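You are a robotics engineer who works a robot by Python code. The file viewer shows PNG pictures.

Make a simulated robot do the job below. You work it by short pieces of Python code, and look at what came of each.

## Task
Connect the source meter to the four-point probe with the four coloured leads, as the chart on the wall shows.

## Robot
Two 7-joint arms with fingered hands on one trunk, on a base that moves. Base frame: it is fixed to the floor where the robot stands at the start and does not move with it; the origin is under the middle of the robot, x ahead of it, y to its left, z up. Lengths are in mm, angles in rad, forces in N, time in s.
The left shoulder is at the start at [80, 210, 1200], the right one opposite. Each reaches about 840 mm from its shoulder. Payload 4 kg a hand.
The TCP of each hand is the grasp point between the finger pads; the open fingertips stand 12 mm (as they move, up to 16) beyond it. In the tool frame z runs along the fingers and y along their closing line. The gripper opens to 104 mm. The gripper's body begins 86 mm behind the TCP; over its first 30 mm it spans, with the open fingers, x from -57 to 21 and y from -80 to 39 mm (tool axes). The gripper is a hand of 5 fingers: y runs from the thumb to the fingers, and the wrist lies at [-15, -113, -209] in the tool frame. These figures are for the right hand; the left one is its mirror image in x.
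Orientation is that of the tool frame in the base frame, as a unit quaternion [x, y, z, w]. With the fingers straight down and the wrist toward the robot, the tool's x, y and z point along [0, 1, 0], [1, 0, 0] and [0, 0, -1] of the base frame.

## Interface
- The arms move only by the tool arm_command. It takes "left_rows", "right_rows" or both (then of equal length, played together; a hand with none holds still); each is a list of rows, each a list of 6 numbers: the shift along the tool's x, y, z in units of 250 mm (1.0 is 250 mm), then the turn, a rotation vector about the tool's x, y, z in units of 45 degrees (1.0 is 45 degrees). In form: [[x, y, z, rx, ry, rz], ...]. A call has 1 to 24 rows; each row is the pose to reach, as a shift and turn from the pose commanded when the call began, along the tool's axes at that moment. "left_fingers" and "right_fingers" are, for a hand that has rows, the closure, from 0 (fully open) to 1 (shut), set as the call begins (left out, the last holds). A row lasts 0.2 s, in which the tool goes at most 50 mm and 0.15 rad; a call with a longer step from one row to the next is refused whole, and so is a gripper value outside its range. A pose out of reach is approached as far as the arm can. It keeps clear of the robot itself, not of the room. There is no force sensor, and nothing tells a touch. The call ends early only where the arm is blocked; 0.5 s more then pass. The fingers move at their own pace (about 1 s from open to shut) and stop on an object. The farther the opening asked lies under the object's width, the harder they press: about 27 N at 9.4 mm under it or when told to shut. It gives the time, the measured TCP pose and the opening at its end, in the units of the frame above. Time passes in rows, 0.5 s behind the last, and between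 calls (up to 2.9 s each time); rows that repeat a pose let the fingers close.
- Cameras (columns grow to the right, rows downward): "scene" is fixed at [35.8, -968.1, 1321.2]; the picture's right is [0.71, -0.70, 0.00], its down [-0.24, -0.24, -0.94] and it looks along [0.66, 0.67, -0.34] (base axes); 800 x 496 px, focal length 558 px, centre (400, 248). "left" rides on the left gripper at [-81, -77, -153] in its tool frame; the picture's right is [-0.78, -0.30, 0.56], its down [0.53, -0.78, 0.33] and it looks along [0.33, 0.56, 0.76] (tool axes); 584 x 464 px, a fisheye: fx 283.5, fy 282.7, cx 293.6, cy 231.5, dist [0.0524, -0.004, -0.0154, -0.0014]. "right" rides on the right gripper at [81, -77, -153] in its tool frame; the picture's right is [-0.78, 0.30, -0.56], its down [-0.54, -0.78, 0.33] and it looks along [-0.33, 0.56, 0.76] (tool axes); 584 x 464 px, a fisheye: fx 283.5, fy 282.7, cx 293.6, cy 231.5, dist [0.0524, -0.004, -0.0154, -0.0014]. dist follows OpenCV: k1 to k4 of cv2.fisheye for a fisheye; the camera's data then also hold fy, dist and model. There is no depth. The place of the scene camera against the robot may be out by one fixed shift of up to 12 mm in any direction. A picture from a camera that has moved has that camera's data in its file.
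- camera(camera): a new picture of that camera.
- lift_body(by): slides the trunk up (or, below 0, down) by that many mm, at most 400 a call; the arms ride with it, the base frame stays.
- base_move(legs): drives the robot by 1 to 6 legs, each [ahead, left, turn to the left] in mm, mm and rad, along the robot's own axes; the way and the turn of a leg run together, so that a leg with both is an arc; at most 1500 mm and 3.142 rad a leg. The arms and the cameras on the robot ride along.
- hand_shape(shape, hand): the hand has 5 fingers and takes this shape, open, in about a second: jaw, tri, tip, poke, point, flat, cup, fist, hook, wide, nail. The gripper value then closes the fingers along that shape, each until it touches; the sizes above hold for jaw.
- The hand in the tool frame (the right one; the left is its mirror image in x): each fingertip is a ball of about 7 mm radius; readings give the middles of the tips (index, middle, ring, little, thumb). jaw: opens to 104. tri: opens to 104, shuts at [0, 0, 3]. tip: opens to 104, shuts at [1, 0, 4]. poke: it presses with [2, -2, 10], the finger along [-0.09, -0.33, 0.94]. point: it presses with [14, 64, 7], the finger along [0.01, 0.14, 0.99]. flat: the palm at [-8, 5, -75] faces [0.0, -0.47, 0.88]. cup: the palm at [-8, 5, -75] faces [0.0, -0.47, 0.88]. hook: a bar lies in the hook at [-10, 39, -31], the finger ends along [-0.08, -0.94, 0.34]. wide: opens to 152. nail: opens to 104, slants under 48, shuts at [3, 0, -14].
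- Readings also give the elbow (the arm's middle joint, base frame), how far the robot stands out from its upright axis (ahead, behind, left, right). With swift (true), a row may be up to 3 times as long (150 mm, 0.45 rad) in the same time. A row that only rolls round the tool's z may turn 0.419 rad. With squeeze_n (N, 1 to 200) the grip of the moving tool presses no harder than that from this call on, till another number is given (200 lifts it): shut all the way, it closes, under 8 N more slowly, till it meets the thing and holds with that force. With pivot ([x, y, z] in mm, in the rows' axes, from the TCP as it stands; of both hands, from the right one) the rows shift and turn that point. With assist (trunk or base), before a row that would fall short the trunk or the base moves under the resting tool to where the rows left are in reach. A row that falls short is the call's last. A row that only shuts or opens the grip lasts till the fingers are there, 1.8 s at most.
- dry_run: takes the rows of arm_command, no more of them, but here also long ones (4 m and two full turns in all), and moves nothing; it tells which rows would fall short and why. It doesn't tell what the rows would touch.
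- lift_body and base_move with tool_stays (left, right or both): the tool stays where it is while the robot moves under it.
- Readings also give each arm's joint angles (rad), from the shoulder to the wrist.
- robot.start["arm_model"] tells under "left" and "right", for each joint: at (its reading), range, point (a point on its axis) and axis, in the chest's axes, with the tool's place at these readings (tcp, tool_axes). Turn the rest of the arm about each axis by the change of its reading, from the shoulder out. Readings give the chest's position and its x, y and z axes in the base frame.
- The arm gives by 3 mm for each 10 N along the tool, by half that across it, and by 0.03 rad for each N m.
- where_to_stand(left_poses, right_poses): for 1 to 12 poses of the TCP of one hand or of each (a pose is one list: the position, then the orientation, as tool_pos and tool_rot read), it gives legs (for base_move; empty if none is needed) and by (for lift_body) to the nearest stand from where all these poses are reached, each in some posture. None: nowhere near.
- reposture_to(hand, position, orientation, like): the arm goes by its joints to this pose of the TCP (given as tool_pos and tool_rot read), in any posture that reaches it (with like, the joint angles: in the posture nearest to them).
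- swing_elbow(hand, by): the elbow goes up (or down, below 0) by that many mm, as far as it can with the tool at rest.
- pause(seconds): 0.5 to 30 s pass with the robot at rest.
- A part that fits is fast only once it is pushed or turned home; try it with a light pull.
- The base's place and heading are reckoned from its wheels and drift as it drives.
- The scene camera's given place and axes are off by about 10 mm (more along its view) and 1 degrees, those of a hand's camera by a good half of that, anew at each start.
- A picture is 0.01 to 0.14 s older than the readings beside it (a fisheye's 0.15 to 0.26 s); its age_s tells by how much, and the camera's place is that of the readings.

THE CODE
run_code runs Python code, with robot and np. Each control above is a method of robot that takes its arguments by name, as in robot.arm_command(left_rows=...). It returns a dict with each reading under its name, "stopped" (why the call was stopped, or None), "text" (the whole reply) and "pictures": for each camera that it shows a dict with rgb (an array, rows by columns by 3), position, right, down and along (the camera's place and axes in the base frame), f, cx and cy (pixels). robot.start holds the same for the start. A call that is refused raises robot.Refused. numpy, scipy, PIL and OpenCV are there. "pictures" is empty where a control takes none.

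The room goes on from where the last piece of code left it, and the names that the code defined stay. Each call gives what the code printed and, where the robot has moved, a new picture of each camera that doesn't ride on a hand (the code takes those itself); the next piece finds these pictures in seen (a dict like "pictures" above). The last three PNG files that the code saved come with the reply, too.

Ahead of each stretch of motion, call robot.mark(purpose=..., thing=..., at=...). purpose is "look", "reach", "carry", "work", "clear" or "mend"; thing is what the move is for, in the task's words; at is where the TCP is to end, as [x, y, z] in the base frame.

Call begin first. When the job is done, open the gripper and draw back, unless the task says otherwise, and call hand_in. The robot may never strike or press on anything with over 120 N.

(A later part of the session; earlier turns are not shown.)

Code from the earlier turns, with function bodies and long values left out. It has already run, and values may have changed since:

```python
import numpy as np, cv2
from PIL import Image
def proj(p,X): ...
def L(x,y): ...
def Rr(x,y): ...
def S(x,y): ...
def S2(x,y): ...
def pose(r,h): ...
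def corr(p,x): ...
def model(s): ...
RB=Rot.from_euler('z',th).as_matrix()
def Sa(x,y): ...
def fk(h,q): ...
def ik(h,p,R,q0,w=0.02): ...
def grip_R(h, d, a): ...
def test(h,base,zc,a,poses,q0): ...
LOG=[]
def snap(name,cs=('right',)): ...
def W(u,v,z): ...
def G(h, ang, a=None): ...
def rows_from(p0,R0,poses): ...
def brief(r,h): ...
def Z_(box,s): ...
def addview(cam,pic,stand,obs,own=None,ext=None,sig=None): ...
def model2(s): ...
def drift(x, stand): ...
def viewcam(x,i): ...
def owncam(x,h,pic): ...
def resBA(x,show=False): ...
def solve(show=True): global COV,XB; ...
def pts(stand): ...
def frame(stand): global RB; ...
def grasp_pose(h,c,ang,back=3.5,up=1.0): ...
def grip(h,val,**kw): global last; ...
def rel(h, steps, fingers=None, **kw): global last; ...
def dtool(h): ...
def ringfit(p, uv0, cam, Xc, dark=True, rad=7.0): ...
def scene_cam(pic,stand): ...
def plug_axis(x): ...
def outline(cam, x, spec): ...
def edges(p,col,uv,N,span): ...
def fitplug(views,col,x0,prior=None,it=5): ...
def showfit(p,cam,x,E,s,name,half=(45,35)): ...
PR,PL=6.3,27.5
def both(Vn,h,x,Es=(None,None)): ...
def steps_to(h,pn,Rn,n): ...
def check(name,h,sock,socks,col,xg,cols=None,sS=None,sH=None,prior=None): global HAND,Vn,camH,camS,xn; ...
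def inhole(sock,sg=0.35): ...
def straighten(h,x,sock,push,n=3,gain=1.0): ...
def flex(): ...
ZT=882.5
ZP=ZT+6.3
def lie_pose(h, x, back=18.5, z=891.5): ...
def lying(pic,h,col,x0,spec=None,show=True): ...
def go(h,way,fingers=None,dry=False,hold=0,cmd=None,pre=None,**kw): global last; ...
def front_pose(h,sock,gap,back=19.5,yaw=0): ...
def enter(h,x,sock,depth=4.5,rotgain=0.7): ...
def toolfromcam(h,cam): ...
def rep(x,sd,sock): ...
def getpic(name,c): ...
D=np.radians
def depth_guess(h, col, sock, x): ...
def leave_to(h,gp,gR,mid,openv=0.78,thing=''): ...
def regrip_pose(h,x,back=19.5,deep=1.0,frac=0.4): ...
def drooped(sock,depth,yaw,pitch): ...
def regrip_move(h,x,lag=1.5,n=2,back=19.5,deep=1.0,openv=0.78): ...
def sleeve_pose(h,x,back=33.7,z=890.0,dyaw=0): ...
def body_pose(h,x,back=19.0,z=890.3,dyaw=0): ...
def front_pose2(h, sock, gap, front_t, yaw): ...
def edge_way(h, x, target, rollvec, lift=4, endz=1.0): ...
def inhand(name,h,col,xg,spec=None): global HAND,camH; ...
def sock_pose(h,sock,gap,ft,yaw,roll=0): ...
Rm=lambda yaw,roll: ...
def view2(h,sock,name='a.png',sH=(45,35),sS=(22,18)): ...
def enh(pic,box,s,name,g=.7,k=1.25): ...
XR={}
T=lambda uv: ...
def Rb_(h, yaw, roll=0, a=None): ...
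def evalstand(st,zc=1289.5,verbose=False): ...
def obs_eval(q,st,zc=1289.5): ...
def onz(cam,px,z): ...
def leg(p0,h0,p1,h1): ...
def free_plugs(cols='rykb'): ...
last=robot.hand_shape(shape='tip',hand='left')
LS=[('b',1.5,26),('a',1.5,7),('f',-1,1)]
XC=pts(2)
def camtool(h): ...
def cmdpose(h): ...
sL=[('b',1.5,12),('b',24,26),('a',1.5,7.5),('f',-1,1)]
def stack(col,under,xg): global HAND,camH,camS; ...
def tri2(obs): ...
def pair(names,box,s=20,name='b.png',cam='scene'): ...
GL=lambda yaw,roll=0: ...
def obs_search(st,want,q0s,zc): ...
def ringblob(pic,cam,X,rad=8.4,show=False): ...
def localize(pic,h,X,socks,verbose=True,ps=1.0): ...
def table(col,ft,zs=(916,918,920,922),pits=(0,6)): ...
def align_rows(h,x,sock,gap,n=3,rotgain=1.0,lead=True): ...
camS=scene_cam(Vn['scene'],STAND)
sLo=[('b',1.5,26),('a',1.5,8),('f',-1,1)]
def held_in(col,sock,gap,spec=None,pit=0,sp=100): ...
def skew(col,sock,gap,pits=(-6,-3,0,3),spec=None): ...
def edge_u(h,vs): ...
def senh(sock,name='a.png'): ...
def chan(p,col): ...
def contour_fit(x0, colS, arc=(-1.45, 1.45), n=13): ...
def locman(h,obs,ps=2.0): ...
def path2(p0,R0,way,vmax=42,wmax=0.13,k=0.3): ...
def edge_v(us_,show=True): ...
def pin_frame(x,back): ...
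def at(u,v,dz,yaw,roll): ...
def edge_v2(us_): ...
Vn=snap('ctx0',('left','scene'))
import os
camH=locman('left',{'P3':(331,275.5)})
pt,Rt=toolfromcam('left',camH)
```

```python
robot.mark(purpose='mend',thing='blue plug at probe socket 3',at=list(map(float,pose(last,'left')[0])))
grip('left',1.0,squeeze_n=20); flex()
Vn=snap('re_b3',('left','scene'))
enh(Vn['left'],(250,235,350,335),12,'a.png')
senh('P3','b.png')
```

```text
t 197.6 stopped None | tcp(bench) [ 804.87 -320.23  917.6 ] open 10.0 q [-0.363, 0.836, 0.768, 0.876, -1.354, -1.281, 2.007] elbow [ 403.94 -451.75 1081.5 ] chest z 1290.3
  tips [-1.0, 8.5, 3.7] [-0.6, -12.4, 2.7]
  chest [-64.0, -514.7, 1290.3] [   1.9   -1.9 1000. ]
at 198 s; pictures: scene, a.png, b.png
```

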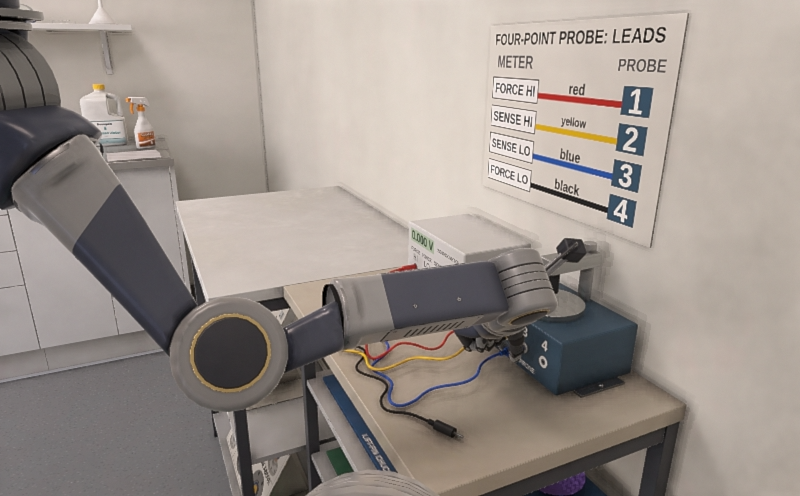

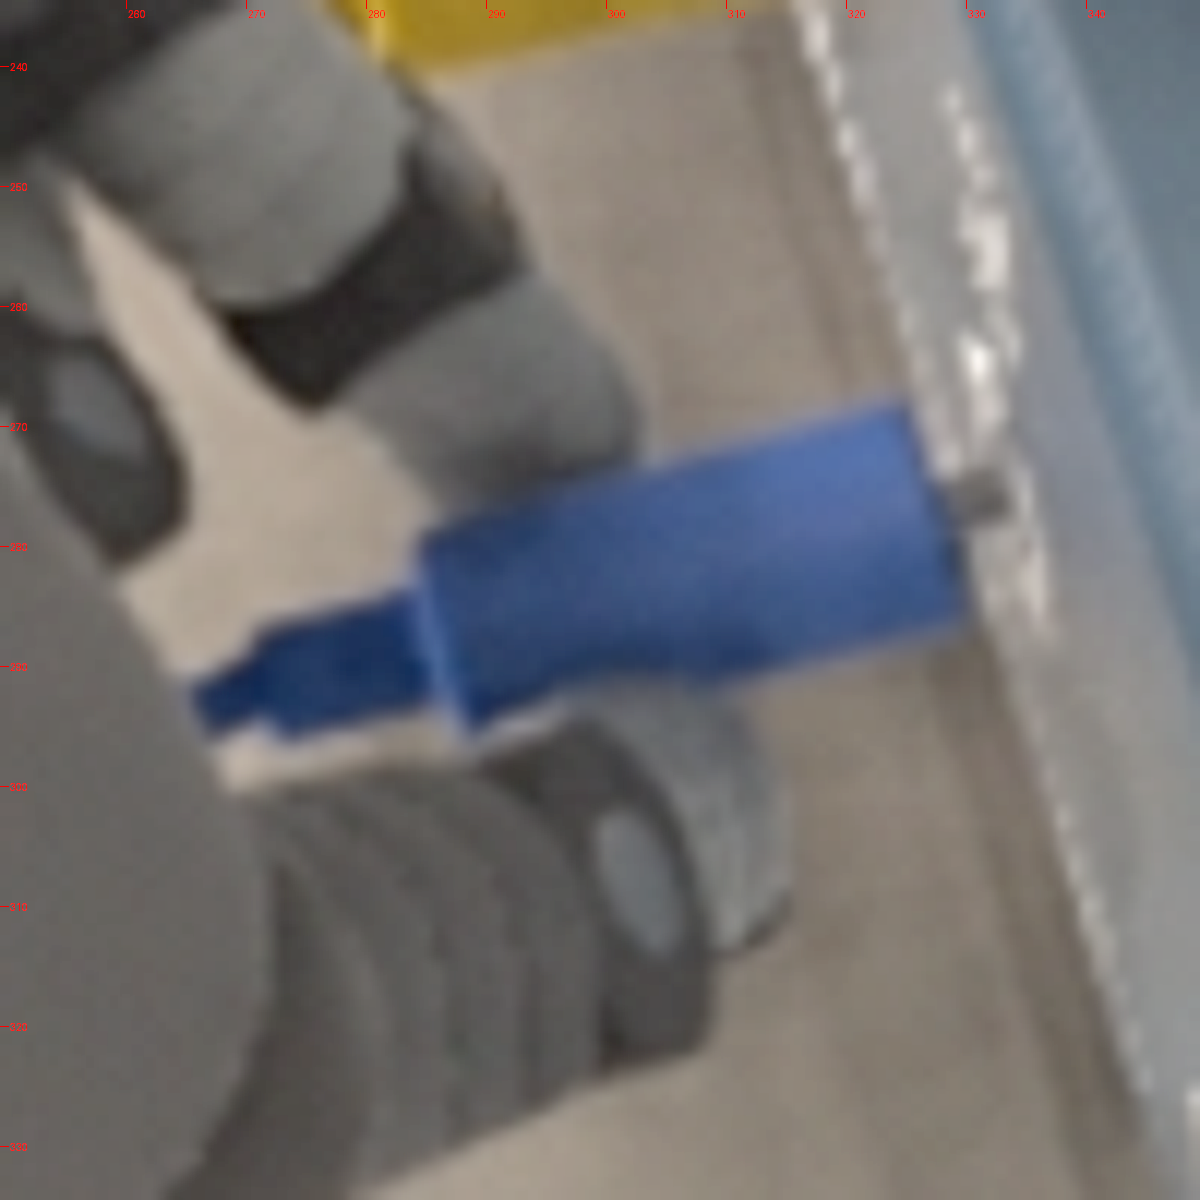

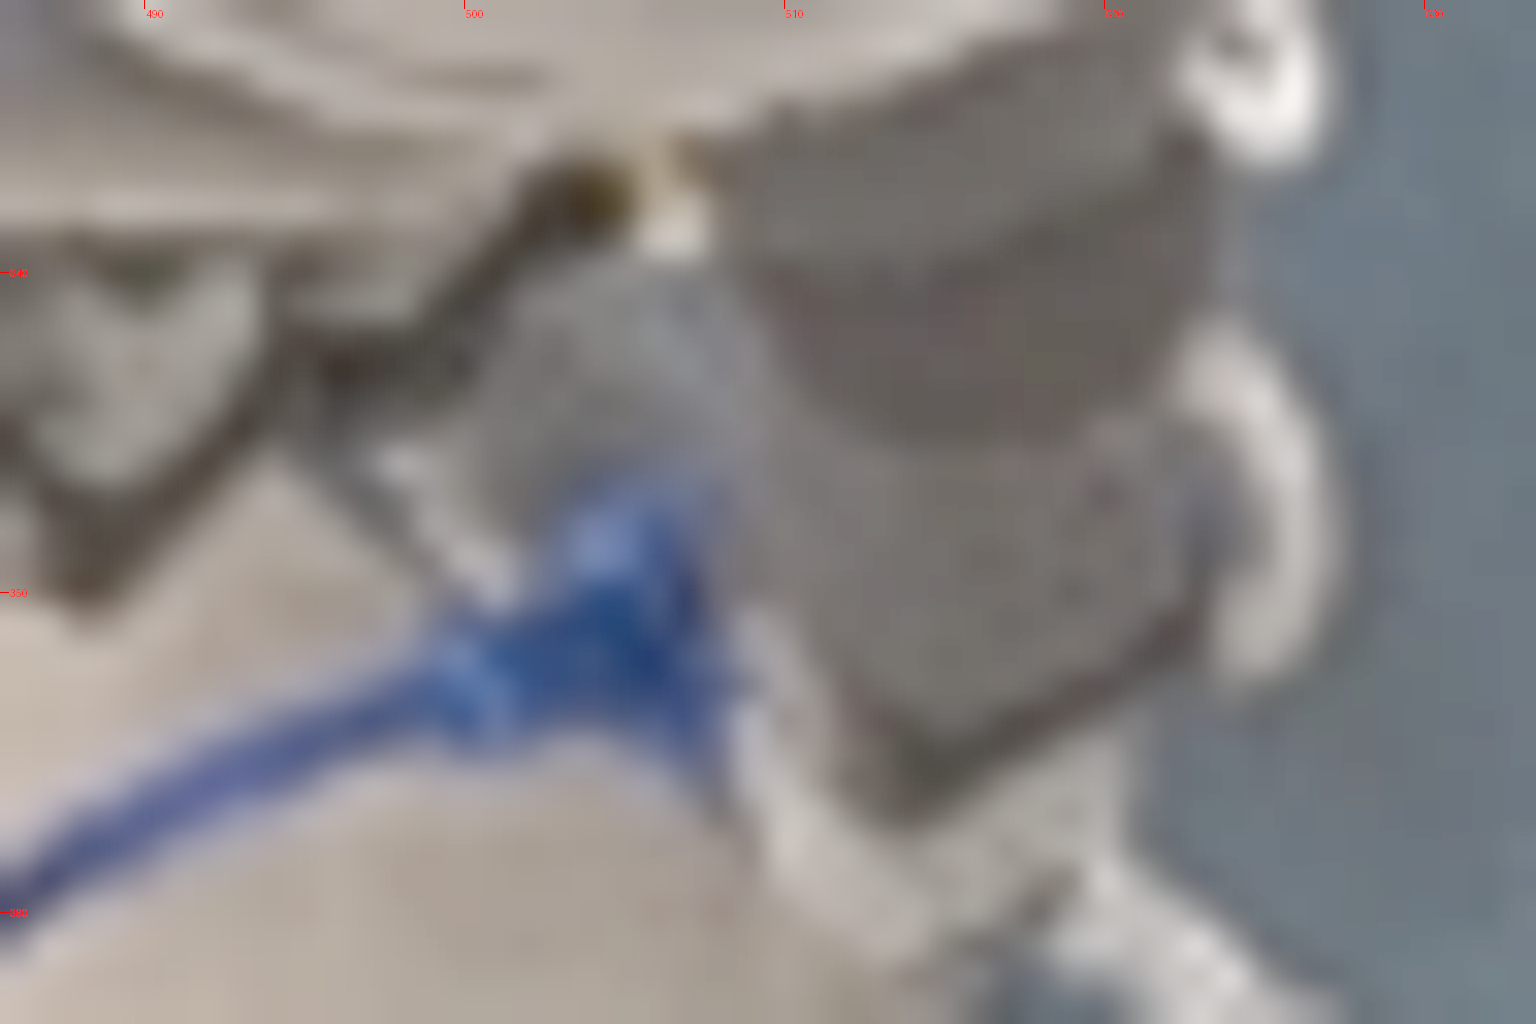

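```python
for n,c,p,r in LOG[-90:]:
    if c=='left':
        try: print(n, (np.array(r['left_tool_pos'])@RB).round(1), r['left_opening'], r['left_fingertips'][0], r['left_fingertips'][4], (np.array(r['chest axes'])[2]*1000)[:2].round(1))
        except Exception as e: print(n,e)
camH=locman('left',{'P3':(333.3,276)})
skew('b','P3',4.3)
```

```text
stand2 'left_tool_pos'
hov_r2 'left_tool_pos'
pin_r2 'left_tool_pos'
on_k 'left_tool_pos'
on_k2 'left_tool_pos'
on_k3 'left_tool_pos'
on_k4 'left_tool_pos'
on_k5 'left_tool_pos'
pre_r2 'left_tool_pos'
in_r2 'left_tool_pos'
push_r2 'left_tool_pos'
re_r2 'left_tool_pos'
re_r2b 'left_tool_pos'
push_r3 'left_tool_pos'
push_r4 'left_tool_pos'
re_r3 'left_tool_pos'
push_r5 'left_tool_pos'
push_r6 'left_tool_pos'
push_r7 'left_tool_pos'
pull_r3 'left_tool_pos'
hov_y2 'left_tool_pos'
pin_y2 'left_tool_pos'
edge_y3 'left_tool_pos'
edge_y4 'left_tool_pos'
edge_y5 'left_tool_pos'
pre_y2 'left_tool_pos'
in_y2 'left_tool_pos'
push_y2 'left_tool_pos'
push_y3 'left_tool_pos'
pull_y2 'left_tool_pos'
hov_b2 'left_tool_pos'
pin_b2 'left_tool_pos'
edge_b 'left_tool_pos'
edge_b2 'left_tool_pos'
edge_b3 'left_tool_pos'
pre_b2 'left_tool_pos'
in_b2 'left_tool_pos'
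push_b2 'left_tool_pos'
push_b3 'left_tool_pos'
push_b4 'left_tool_pos'
push_b5 'left_tool_pos'
re_b2 'left_tool_pos'
ctx0 'left_tool_pos'
ctx0 'left_tool_pos'
re_b3 'left_tool_pos'
-6 [ 828.7 -323.2  920.2] yaw 4.9 cost 8.7 scene front [520.6 347.2] rear [506.2 350.2] sleeve [501.1 351.2] tool [-2.6 -3.1 -0.2]
-3 [ 829.  -323.1  919.9] yaw 3.1 cost 7.6 scene front [520.8 347.3] rear [505.8 350.9] sleeve [500.5 352.1] tool [-2.2 -2.5  1.1]
0 [ 829.4 -323.   919.7] yaw 1.1 cost 7.1 scene front [520.9 347.4] rear [505.5 351.5] sleeve [500. 353.] tool [-2.  -1.9  2.4]
3 [ 829.7 -322.9  919.5] yaw -0.7 cost 7.3 scene front [521.  347.4] rear [505.2 352.2] sleeve [499.6 353.8] tool [-1.8 -1.3  3.7]
at 198 s; pictures: none, as the robot has not moved
```

```python
robot.mark(purpose='work',thing='blue plug into probe socket 3',at=list(map(float,pose(last,'left')[0]+RB@[5,0,0])))
rel('left',[(3,-.25,-.1,0,0,D(.25)),(6,-.5,-.25,0,0,D(.5)),(9,-.75,-.4,0,0,D(.75)),(11.5,-.9,-.5,0,0,D(1))],squeeze_n=23); flex()
Vn=snap('push_b6',('left','scene'))
enh(Vn['left'],(250,235,350,335),12,'a.png')
senh('P3','b.png')
```

```text
t 198.9 stopped None | tcp(bench) [ 810.38 -320.17  916.4 ] open 8.3 q [-0.326, 0.873, 0.754, 0.798, -1.375, -1.286, 2.049] elbow [ 416.07 -450.91 1089.1 ] chest z 1290.8
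  tips [-1.0, 8.5, 3.7] [3.2, -10.1, 2.1]
  moved [ 5.5   0.06 -1.2 ]
  chest [-66.0, -513.8, 1290.8] [   0.5   -1.  1000. ]
at 199 s; pictures: scene, a.png, b.png
```

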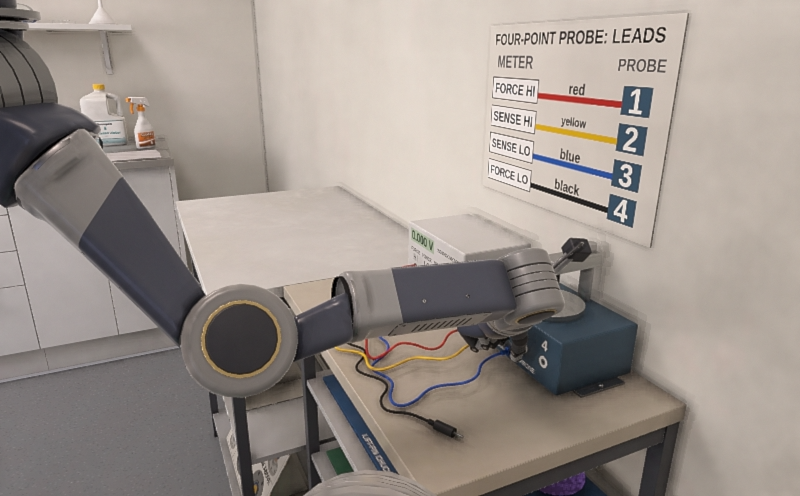

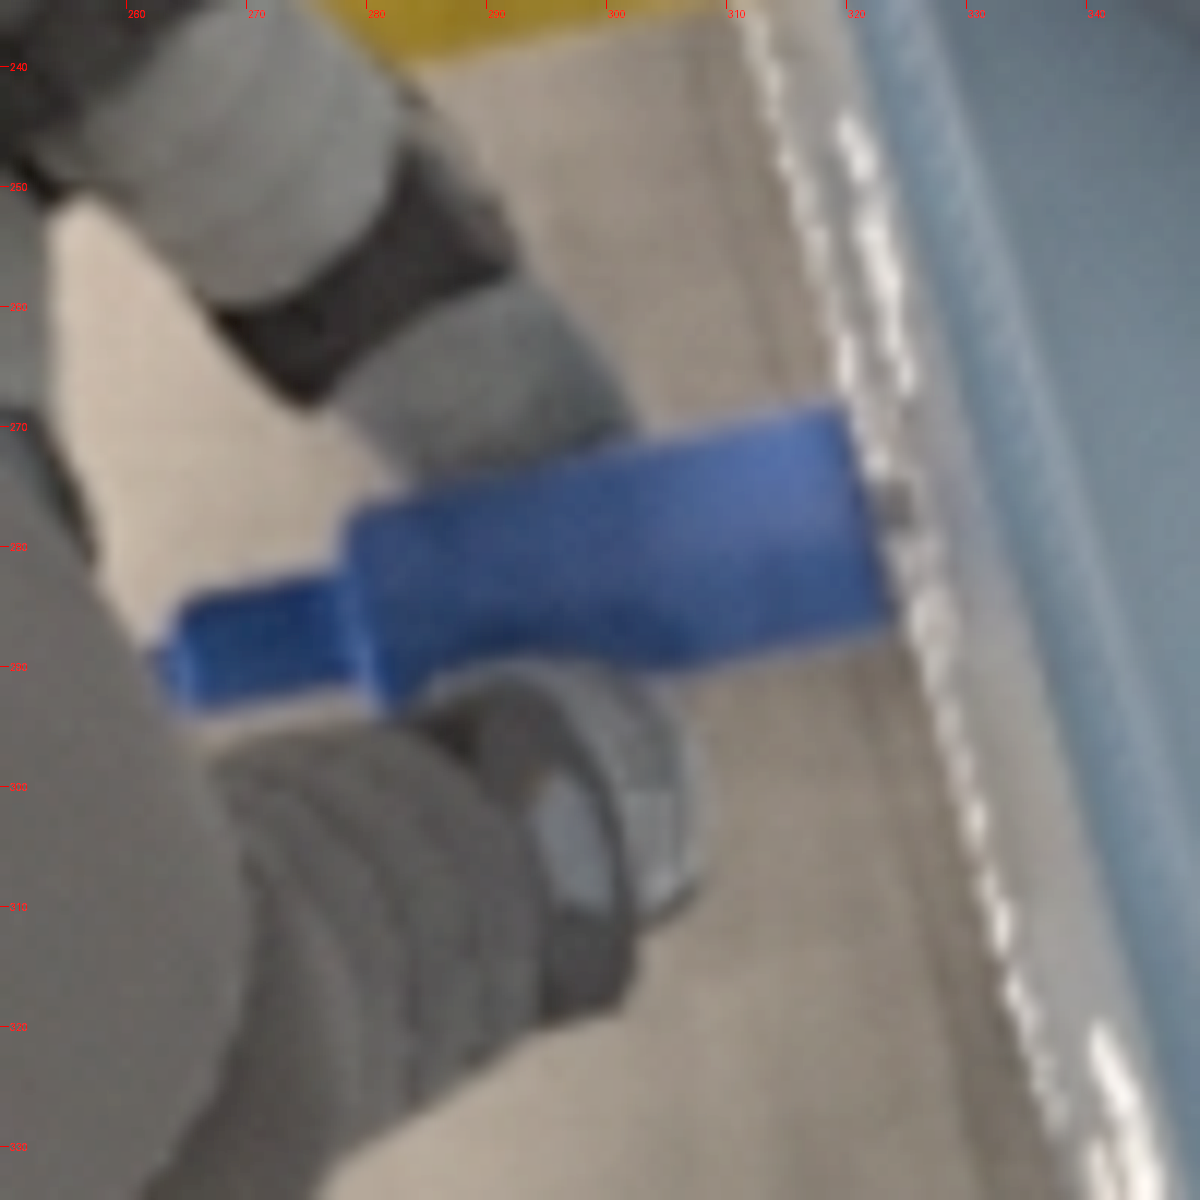

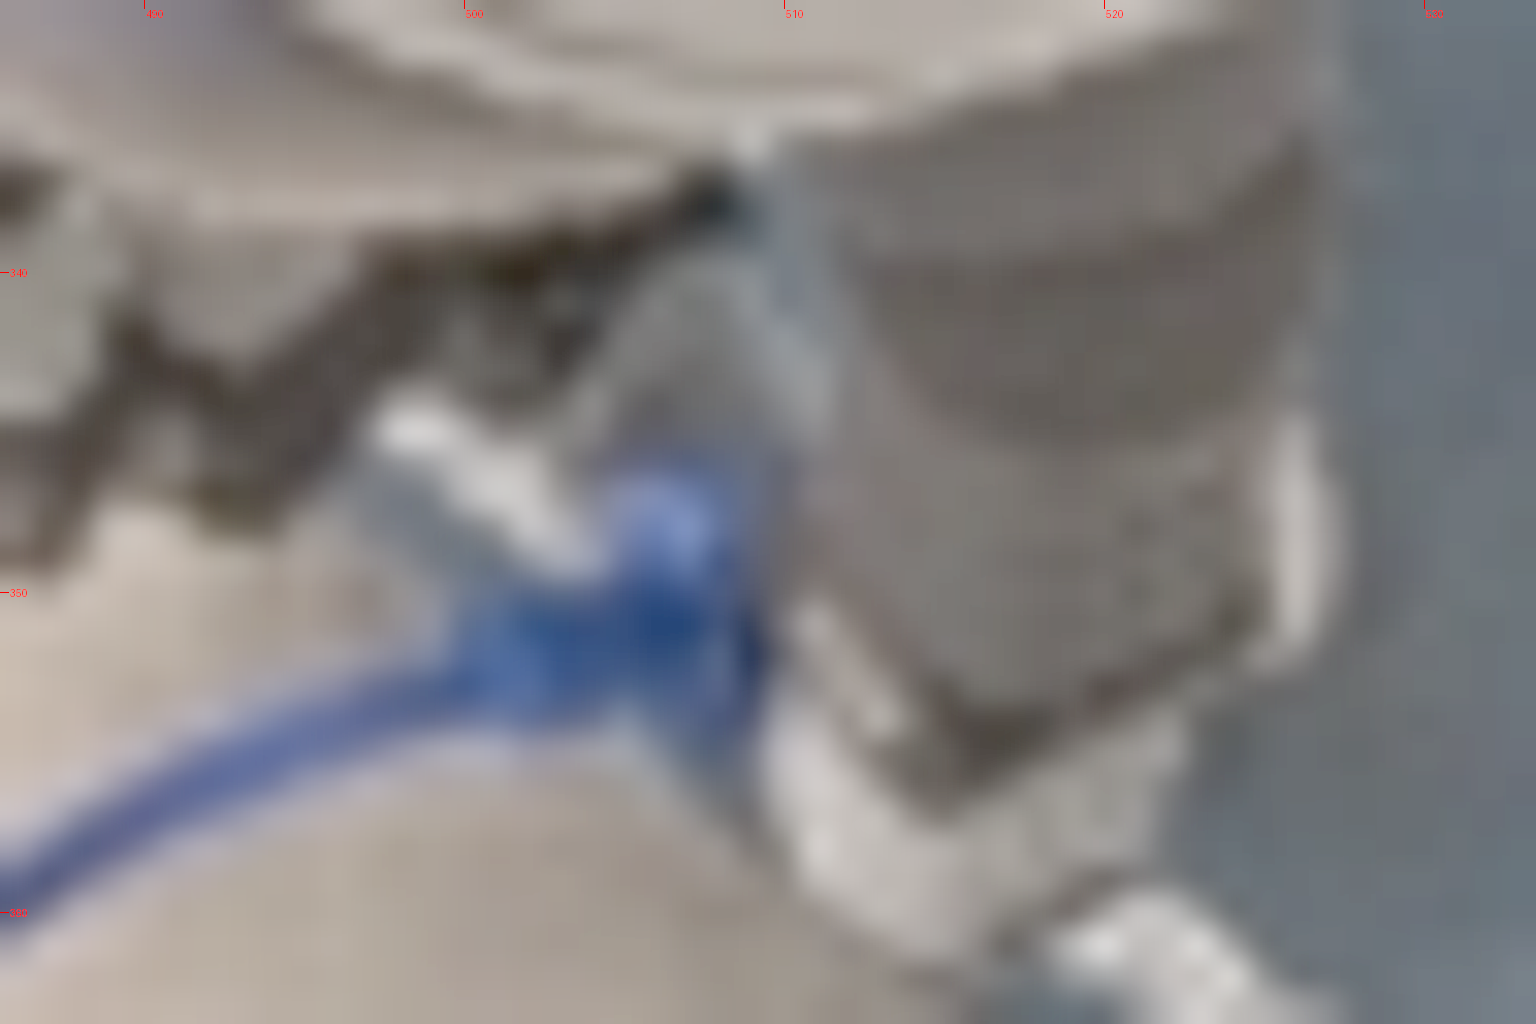

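```python
camH=locman('left',{'P3':(325.2,276.3)})
skew('b','P3',2.0)
for g in (0,2,4.3):
    c=XC['P3']-RB@[g,0,0]; print(g,proj(camS,c-RB@[PL,0,0]).round(1),proj(camS,c-RB@[37,0,0]).round(1))
```

```text
-6 [ 830.4 -323.6  919.9] yaw 2.9 cost 4.6 scene front [521.7 347.3] rear [506.8 349.9] sleeve [501.6 350.8] tool [-0.8 -2.3 -4.8]
-3 [ 830.7 -323.5  919.7] yaw 1.1 cost 2.9 scene front [521.8 347.3] rear [506.5 350.6] sleeve [501.1 351.7] tool [-0.5 -1.7 -3.6]
0 [ 831.  -323.4  919.6] yaw -0.6 cost 2.5 scene front [522.  347.3] rear [506.2 351.2] sleeve [500.7 352.6] tool [-0.3 -1.2 -2.4]
3 [ 831.1 -323.4  919.5] yaw -2.4 cost 2.4 scene front [522.  347.4] rear [505.8 351.9] sleeve [500.2 353.5] tool [ 0.1 -0.7 -1.2]
0 [507.8 350.9] [502.3 352.3]
2 [506.6 351.2] [501.1 352.6]
4.3 [505.3 351.6] [499.8 353. ]
at 199 s; pictures: none, as the robot has not moved
```

```python
rel('left',[(3,-.3,-.1,0,0,D(.35)),(5.5,-.55,-.15,0,0,D(.7)),(7.5,-.7,-.2,0,0,D(1))],squeeze_n=23); flex()
Vn=snap('push_b7',('left','scene'))
enh(Vn['left'],(250,235,350,335),12,'a.png')
senh('P3','b.png')
```

```text
t 199.9 stopped None | tcp(bench) [ 814.86 -321.12  917.3 ] open 7.6 q [-0.295, 0.911, 0.742, 0.716, -1.396, -1.306, 2.093] elbow [ 425.76 -448.61 1093.8 ] chest z 1291.0
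  tips [-1.1, 9.2, 3.7] [6.5, -8.8, 1.0]
  moved [ 4.48 -0.95  0.9 ]
  chest [-67.9, -513.3, 1291.0] [  -0.9   -0.7 1000. ]
at 200 s; pictures: scene, a.png, b.png
```

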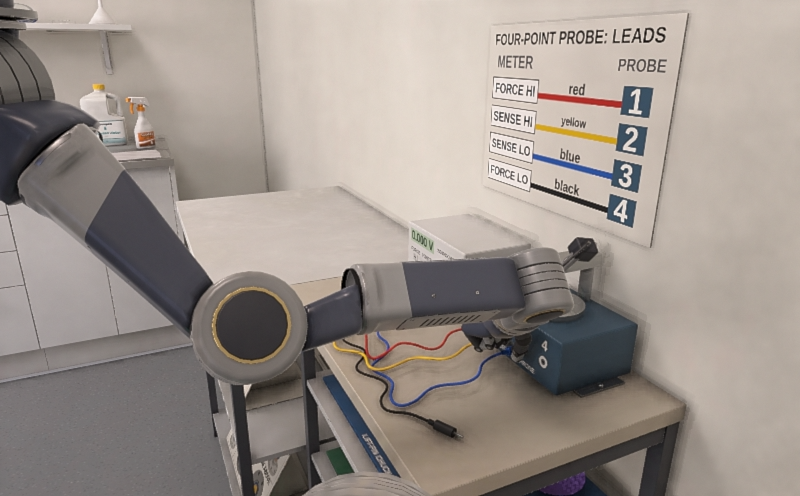

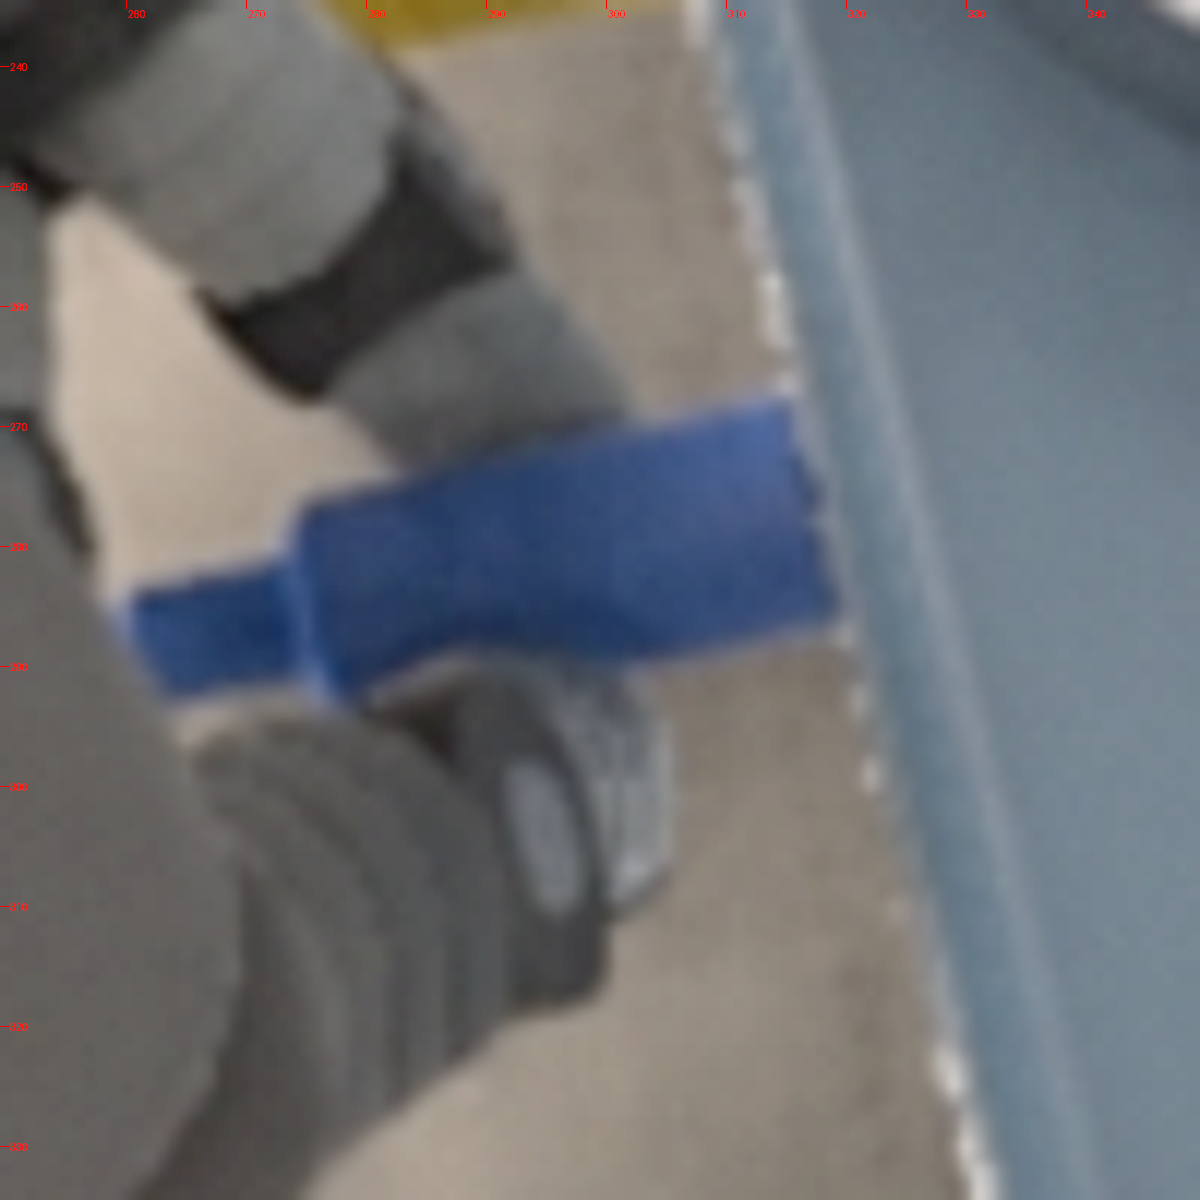

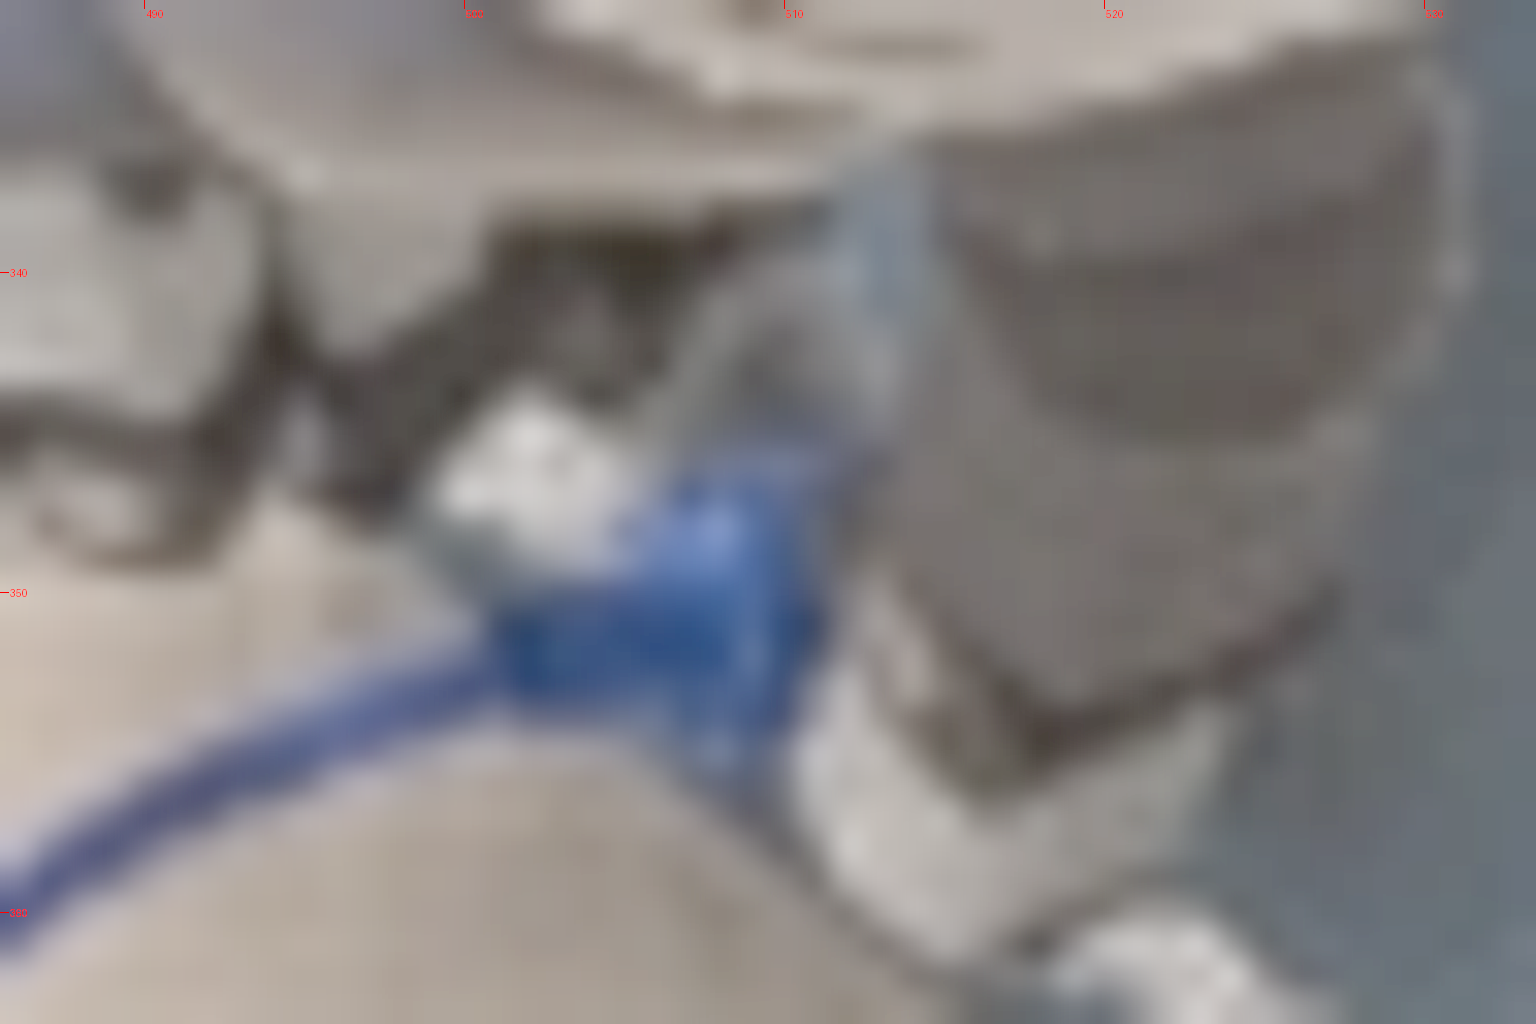

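```python
enh(Vn['left'],(265,165,335,300),9,'a.png')
enh(Vn['left'],(300,260,330,295),34,'b.png')
```

```text
at 200 s; pictures: a.png, b.png
```

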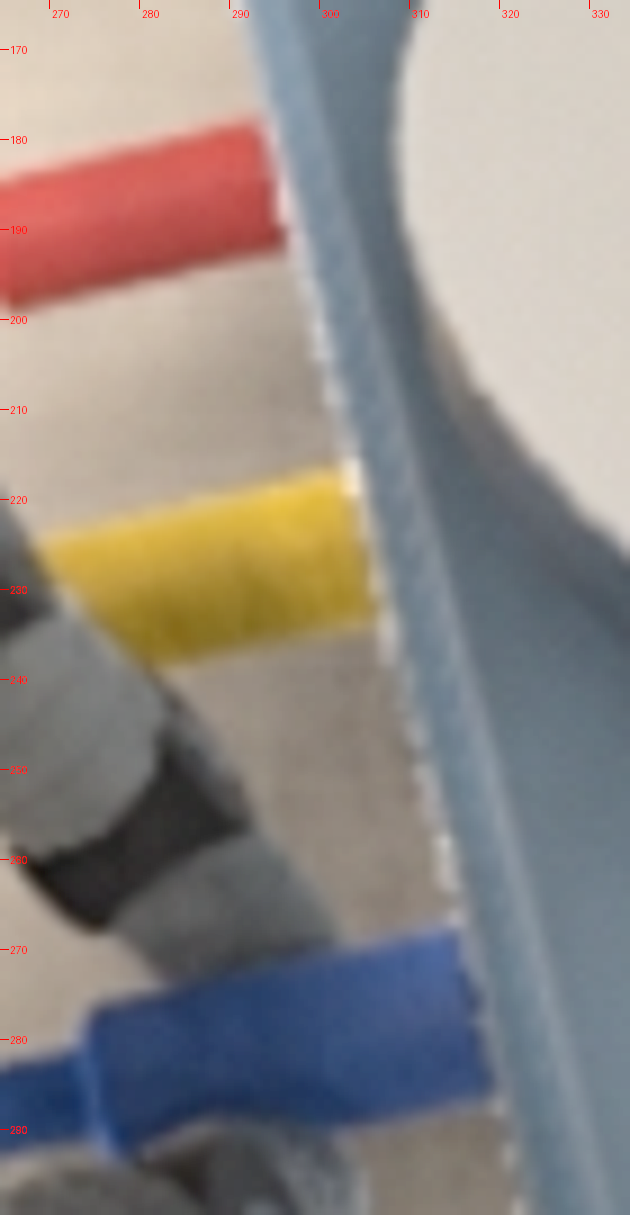

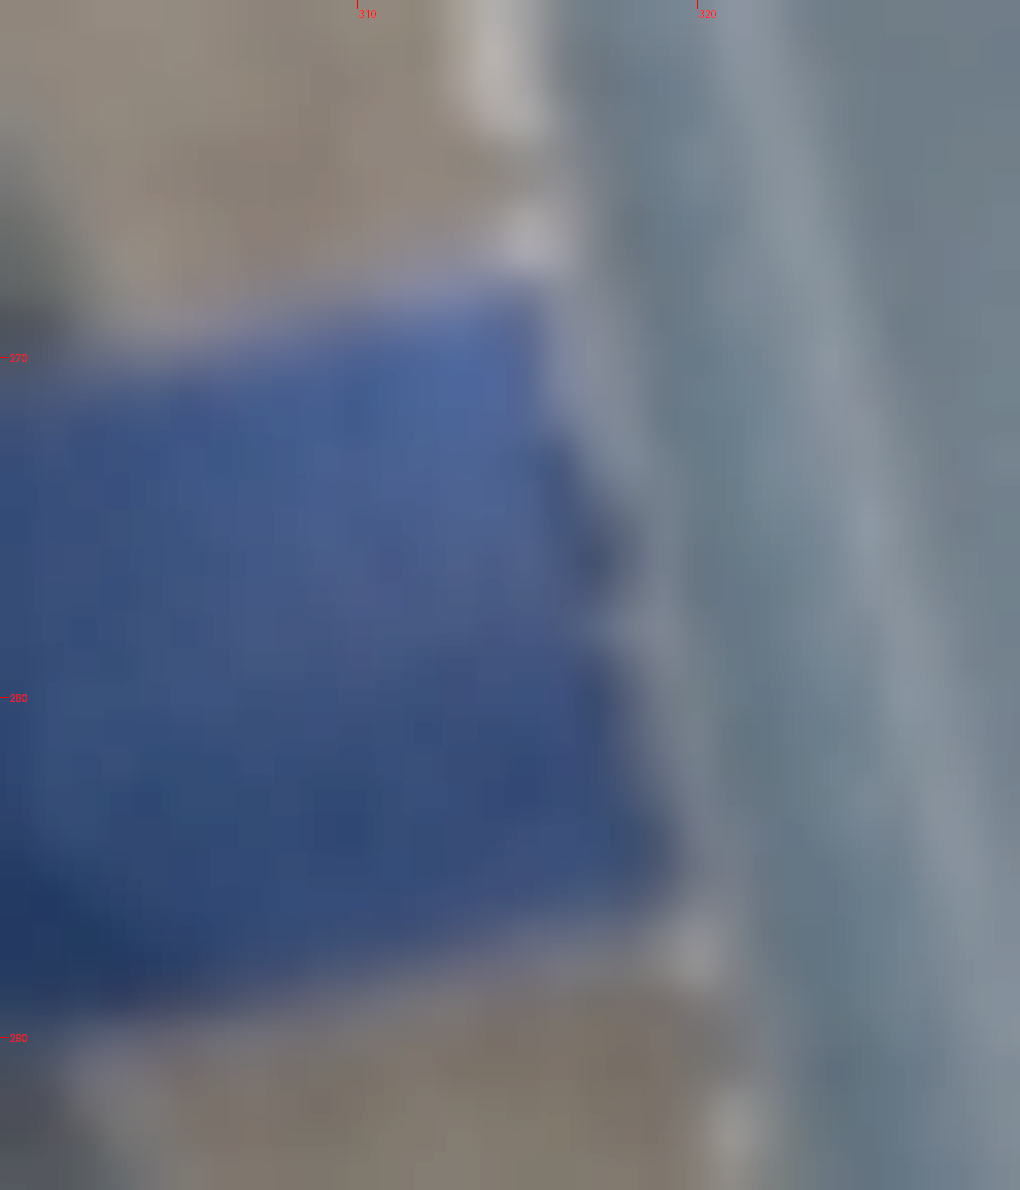

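```python
robot.mark(purpose='work',thing='light pull on the blue plug in probe socket 3',at=list(map(float,pose(last,'left')[0]+RB@[-9,0,0])))
rel('left',[(-6,.5,.15,0,0,D(-.7)),(-12,1.0,.3,0,0,D(-1.4)),(-15.5,1.3,.4,0,0,D(-1.8)),(-18,1.5,.4,0,0,D(-2))],squeeze_n=16); flex()
Vn=snap('pull_b2',('left','scene'))
enh(Vn['left'],(250,165,350,320),8,'a.png')
senh('P3','b.png')
```

```text
t 201.1 stopped None | tcp(bench) [ 811.14 -322.02  918.5 ] open 7.6 q [-0.367, 0.85, 0.791, 0.869, -1.374, -1.267, 2.005] elbow [ 405.91 -454.87 1081.1 ] chest z 1289.2
  tips [-0.8, 9.1, 3.6] [2.2, -12.3, 1.9]
  moved [-3.71 -0.9   1.2 ]
  chest [-60.8, -515.0, 1289.2] [   3.6   -2.4 1000. ]
at 201 s; pictures: scene, a.png, b.png
```

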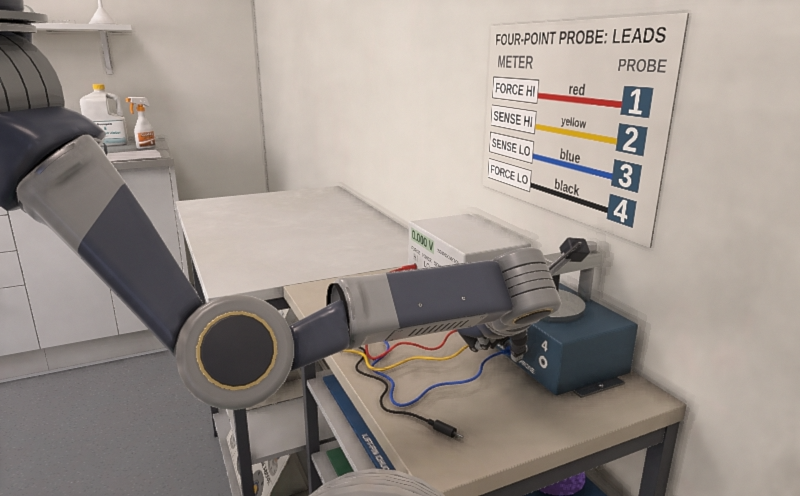

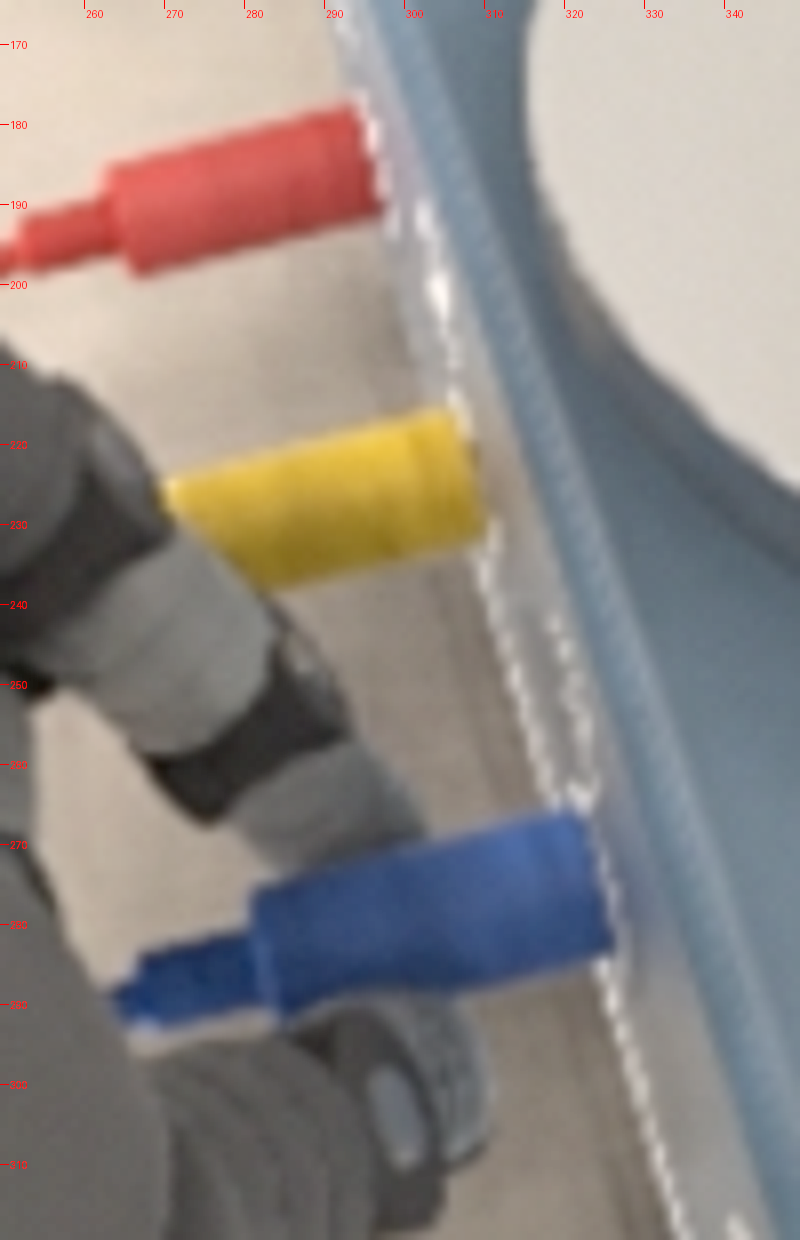

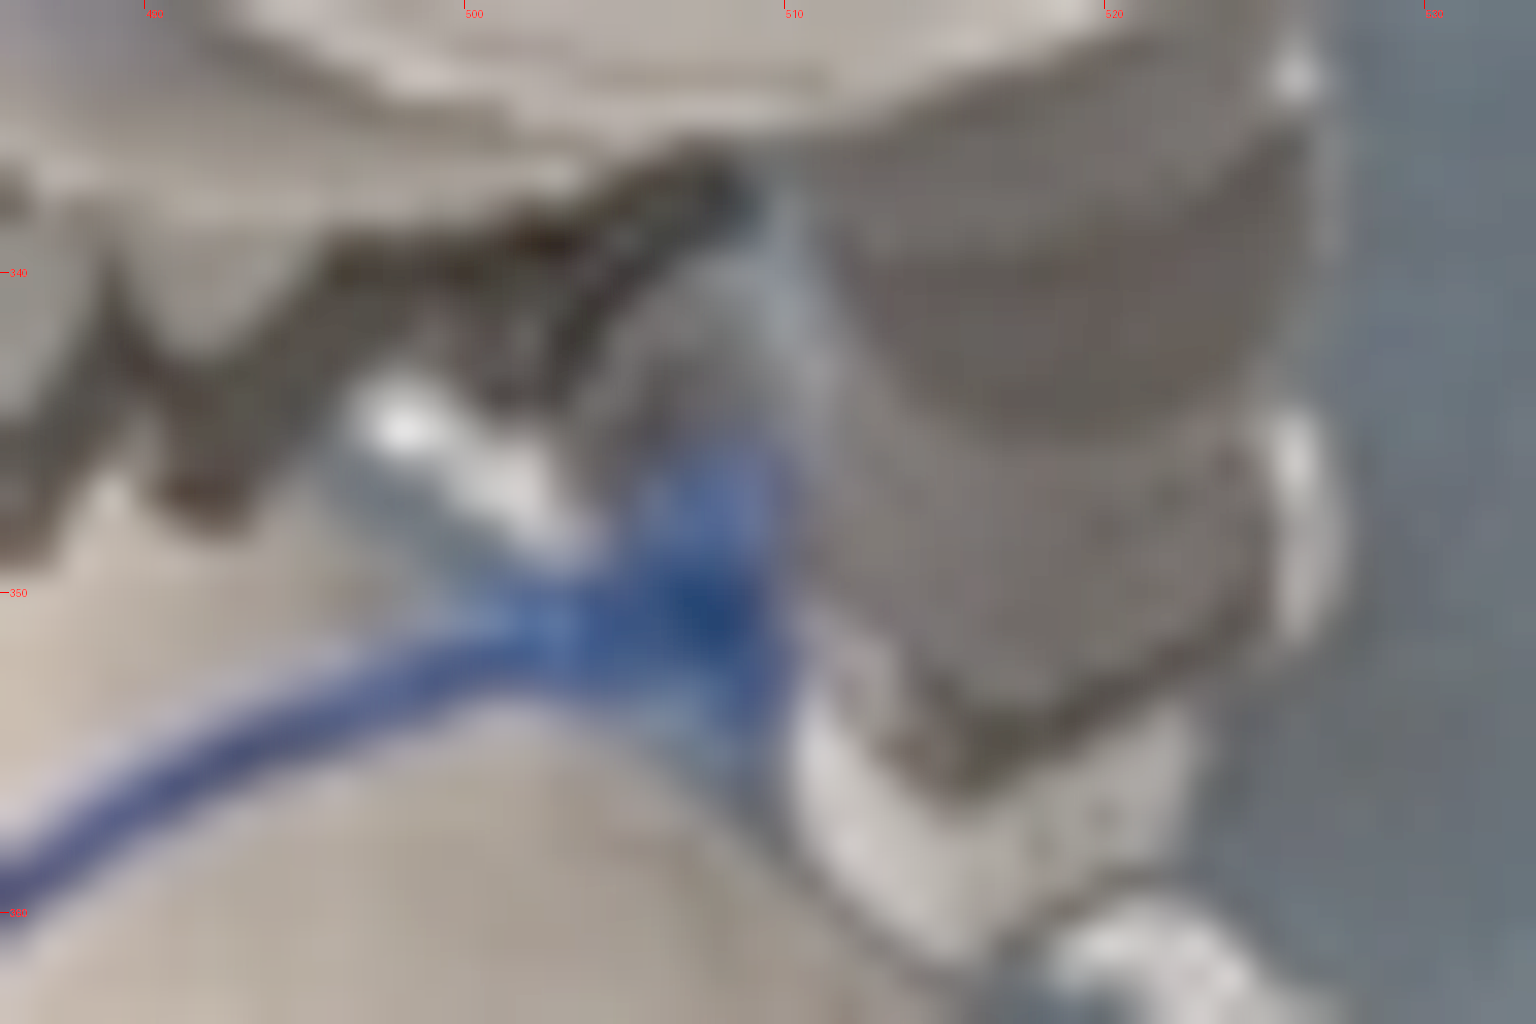

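```python
print(XR, LS, sL, sLo, PL)
enh(Vn['scene'],(420,408,475,448),24,'a.png')
```

```text
{'y': array([ 619.91, -451.37,  888.8 ,   -1.55,   -0.  ]), 'r': array([ 649.64, -430.07,  888.8 ,   -1.57,   -0.  ]), 'k': array([ 696.41, -450.28,  888.8 ,   -1.55,   -0.  ]), 'b': array([ 752.83, -478.23,  888.8 ,   -1.89,   -0.  ])} [('b', 1.5, 26), ('a', 1.5, 7), ('f', -1, 1)] [('b', 1.5, 12), ('b', 24, 26), ('a', 1.5, 7.5), ('f', -1, 1)] [('b', 1.5, 26), ('a', 1.5, 8), ('f', -1, 1)] 27.5
at 201 s; pictures: a.png
```

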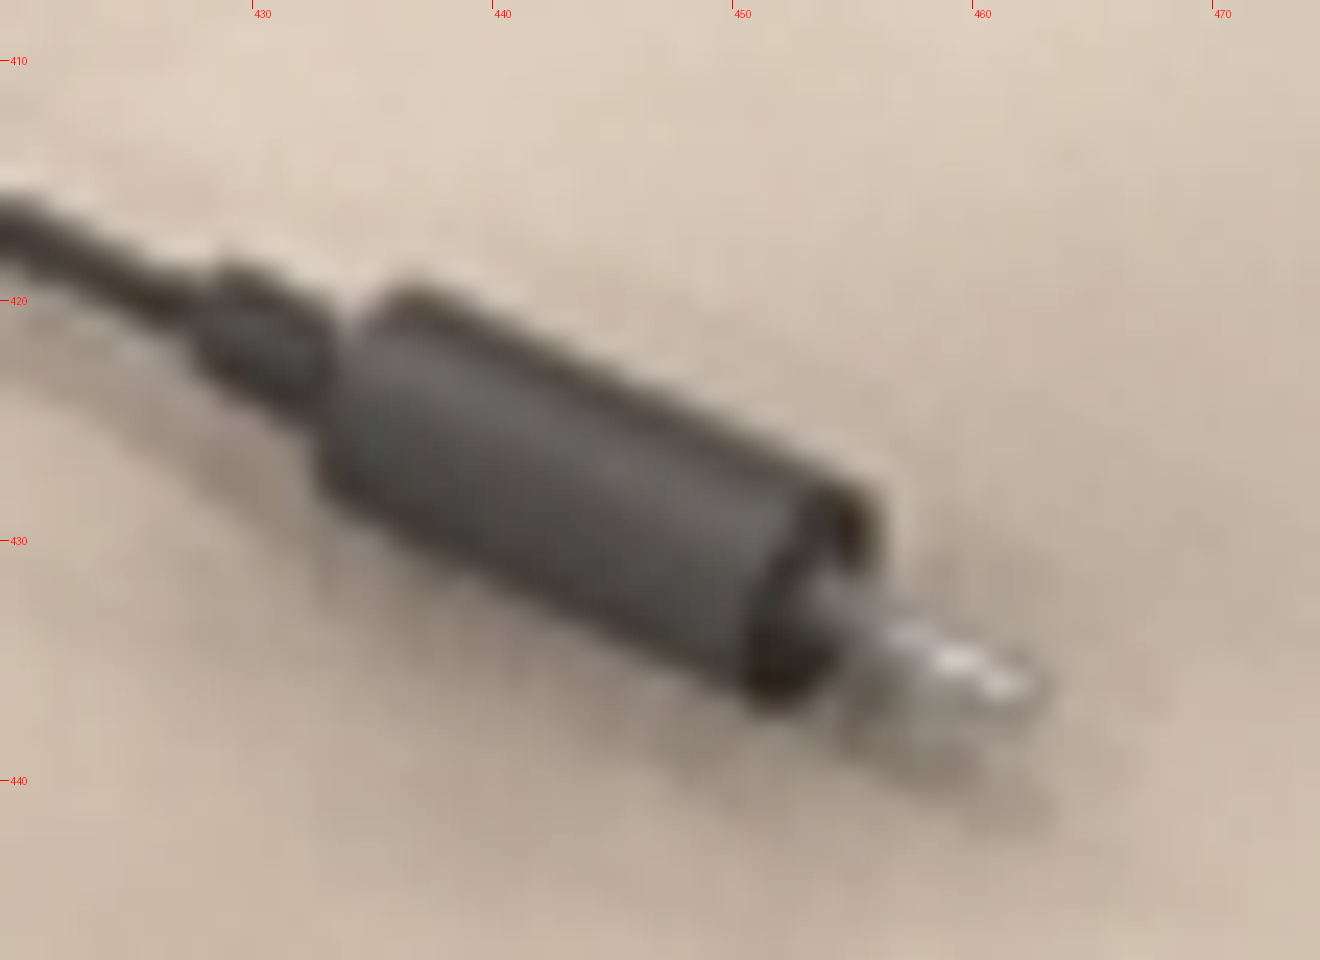

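```python
f_=onz(camS,(453.3,432.2),ZP)@RB; r_=onz(camS,(435.2,423.9),ZP)@RB; print(f_,r_,np.linalg.norm(f_-r_))
XR['k']=np.r_[f_,np.arctan2(*(f_-r_)[1::-1]),0]; print(XR['k'],np.degrees(XR['k'][3]))
free_plugs('k')
enh(Vn['scene'],(320,320,560,460),6,'a.png')
for name,px in dict(blue=[(500,353),(485,364),(478,376),(460,384),(425,392),(410,403),(398,405),(389,398),(391,382),(378,372)],black=[(427,420),(410,413),(390,411),(381,401),(385,387),(378,378),(360,370),(356,362)]).items():
    print(name,[tuple((onz(camS,p,ZT+2)@RB)[:2].round()) for p in px])
```

```text
[ 664.08 -414.19  888.8 ] [ 651.7  -390.83  888.8 ] 26.435877827792158
[ 664.08 -414.19  888.8    -1.08    0.  ] -62.0896091500386
k [ 663.97 -414.81  888.8 ] -62.12955328874498
blue [(829.0, -274.0), (790.0, -292.0), (763.0, -315.0), (729.0, -322.0), (675.0, -319.0), (645.0, -333.0), (629.0, -330.0), (624.0, -311.0), (643.0, -277.0), (636.0, -245.0)]
black [(649.0, -375.0), (636.0, -352.0), (614.0, -338.0), (612.0, -313.0), (630.0, -285.0), (630.0, -260.0), (614.0, -229.0), (617.0, -206.0)]
at 201 s; pictures: a.png
```

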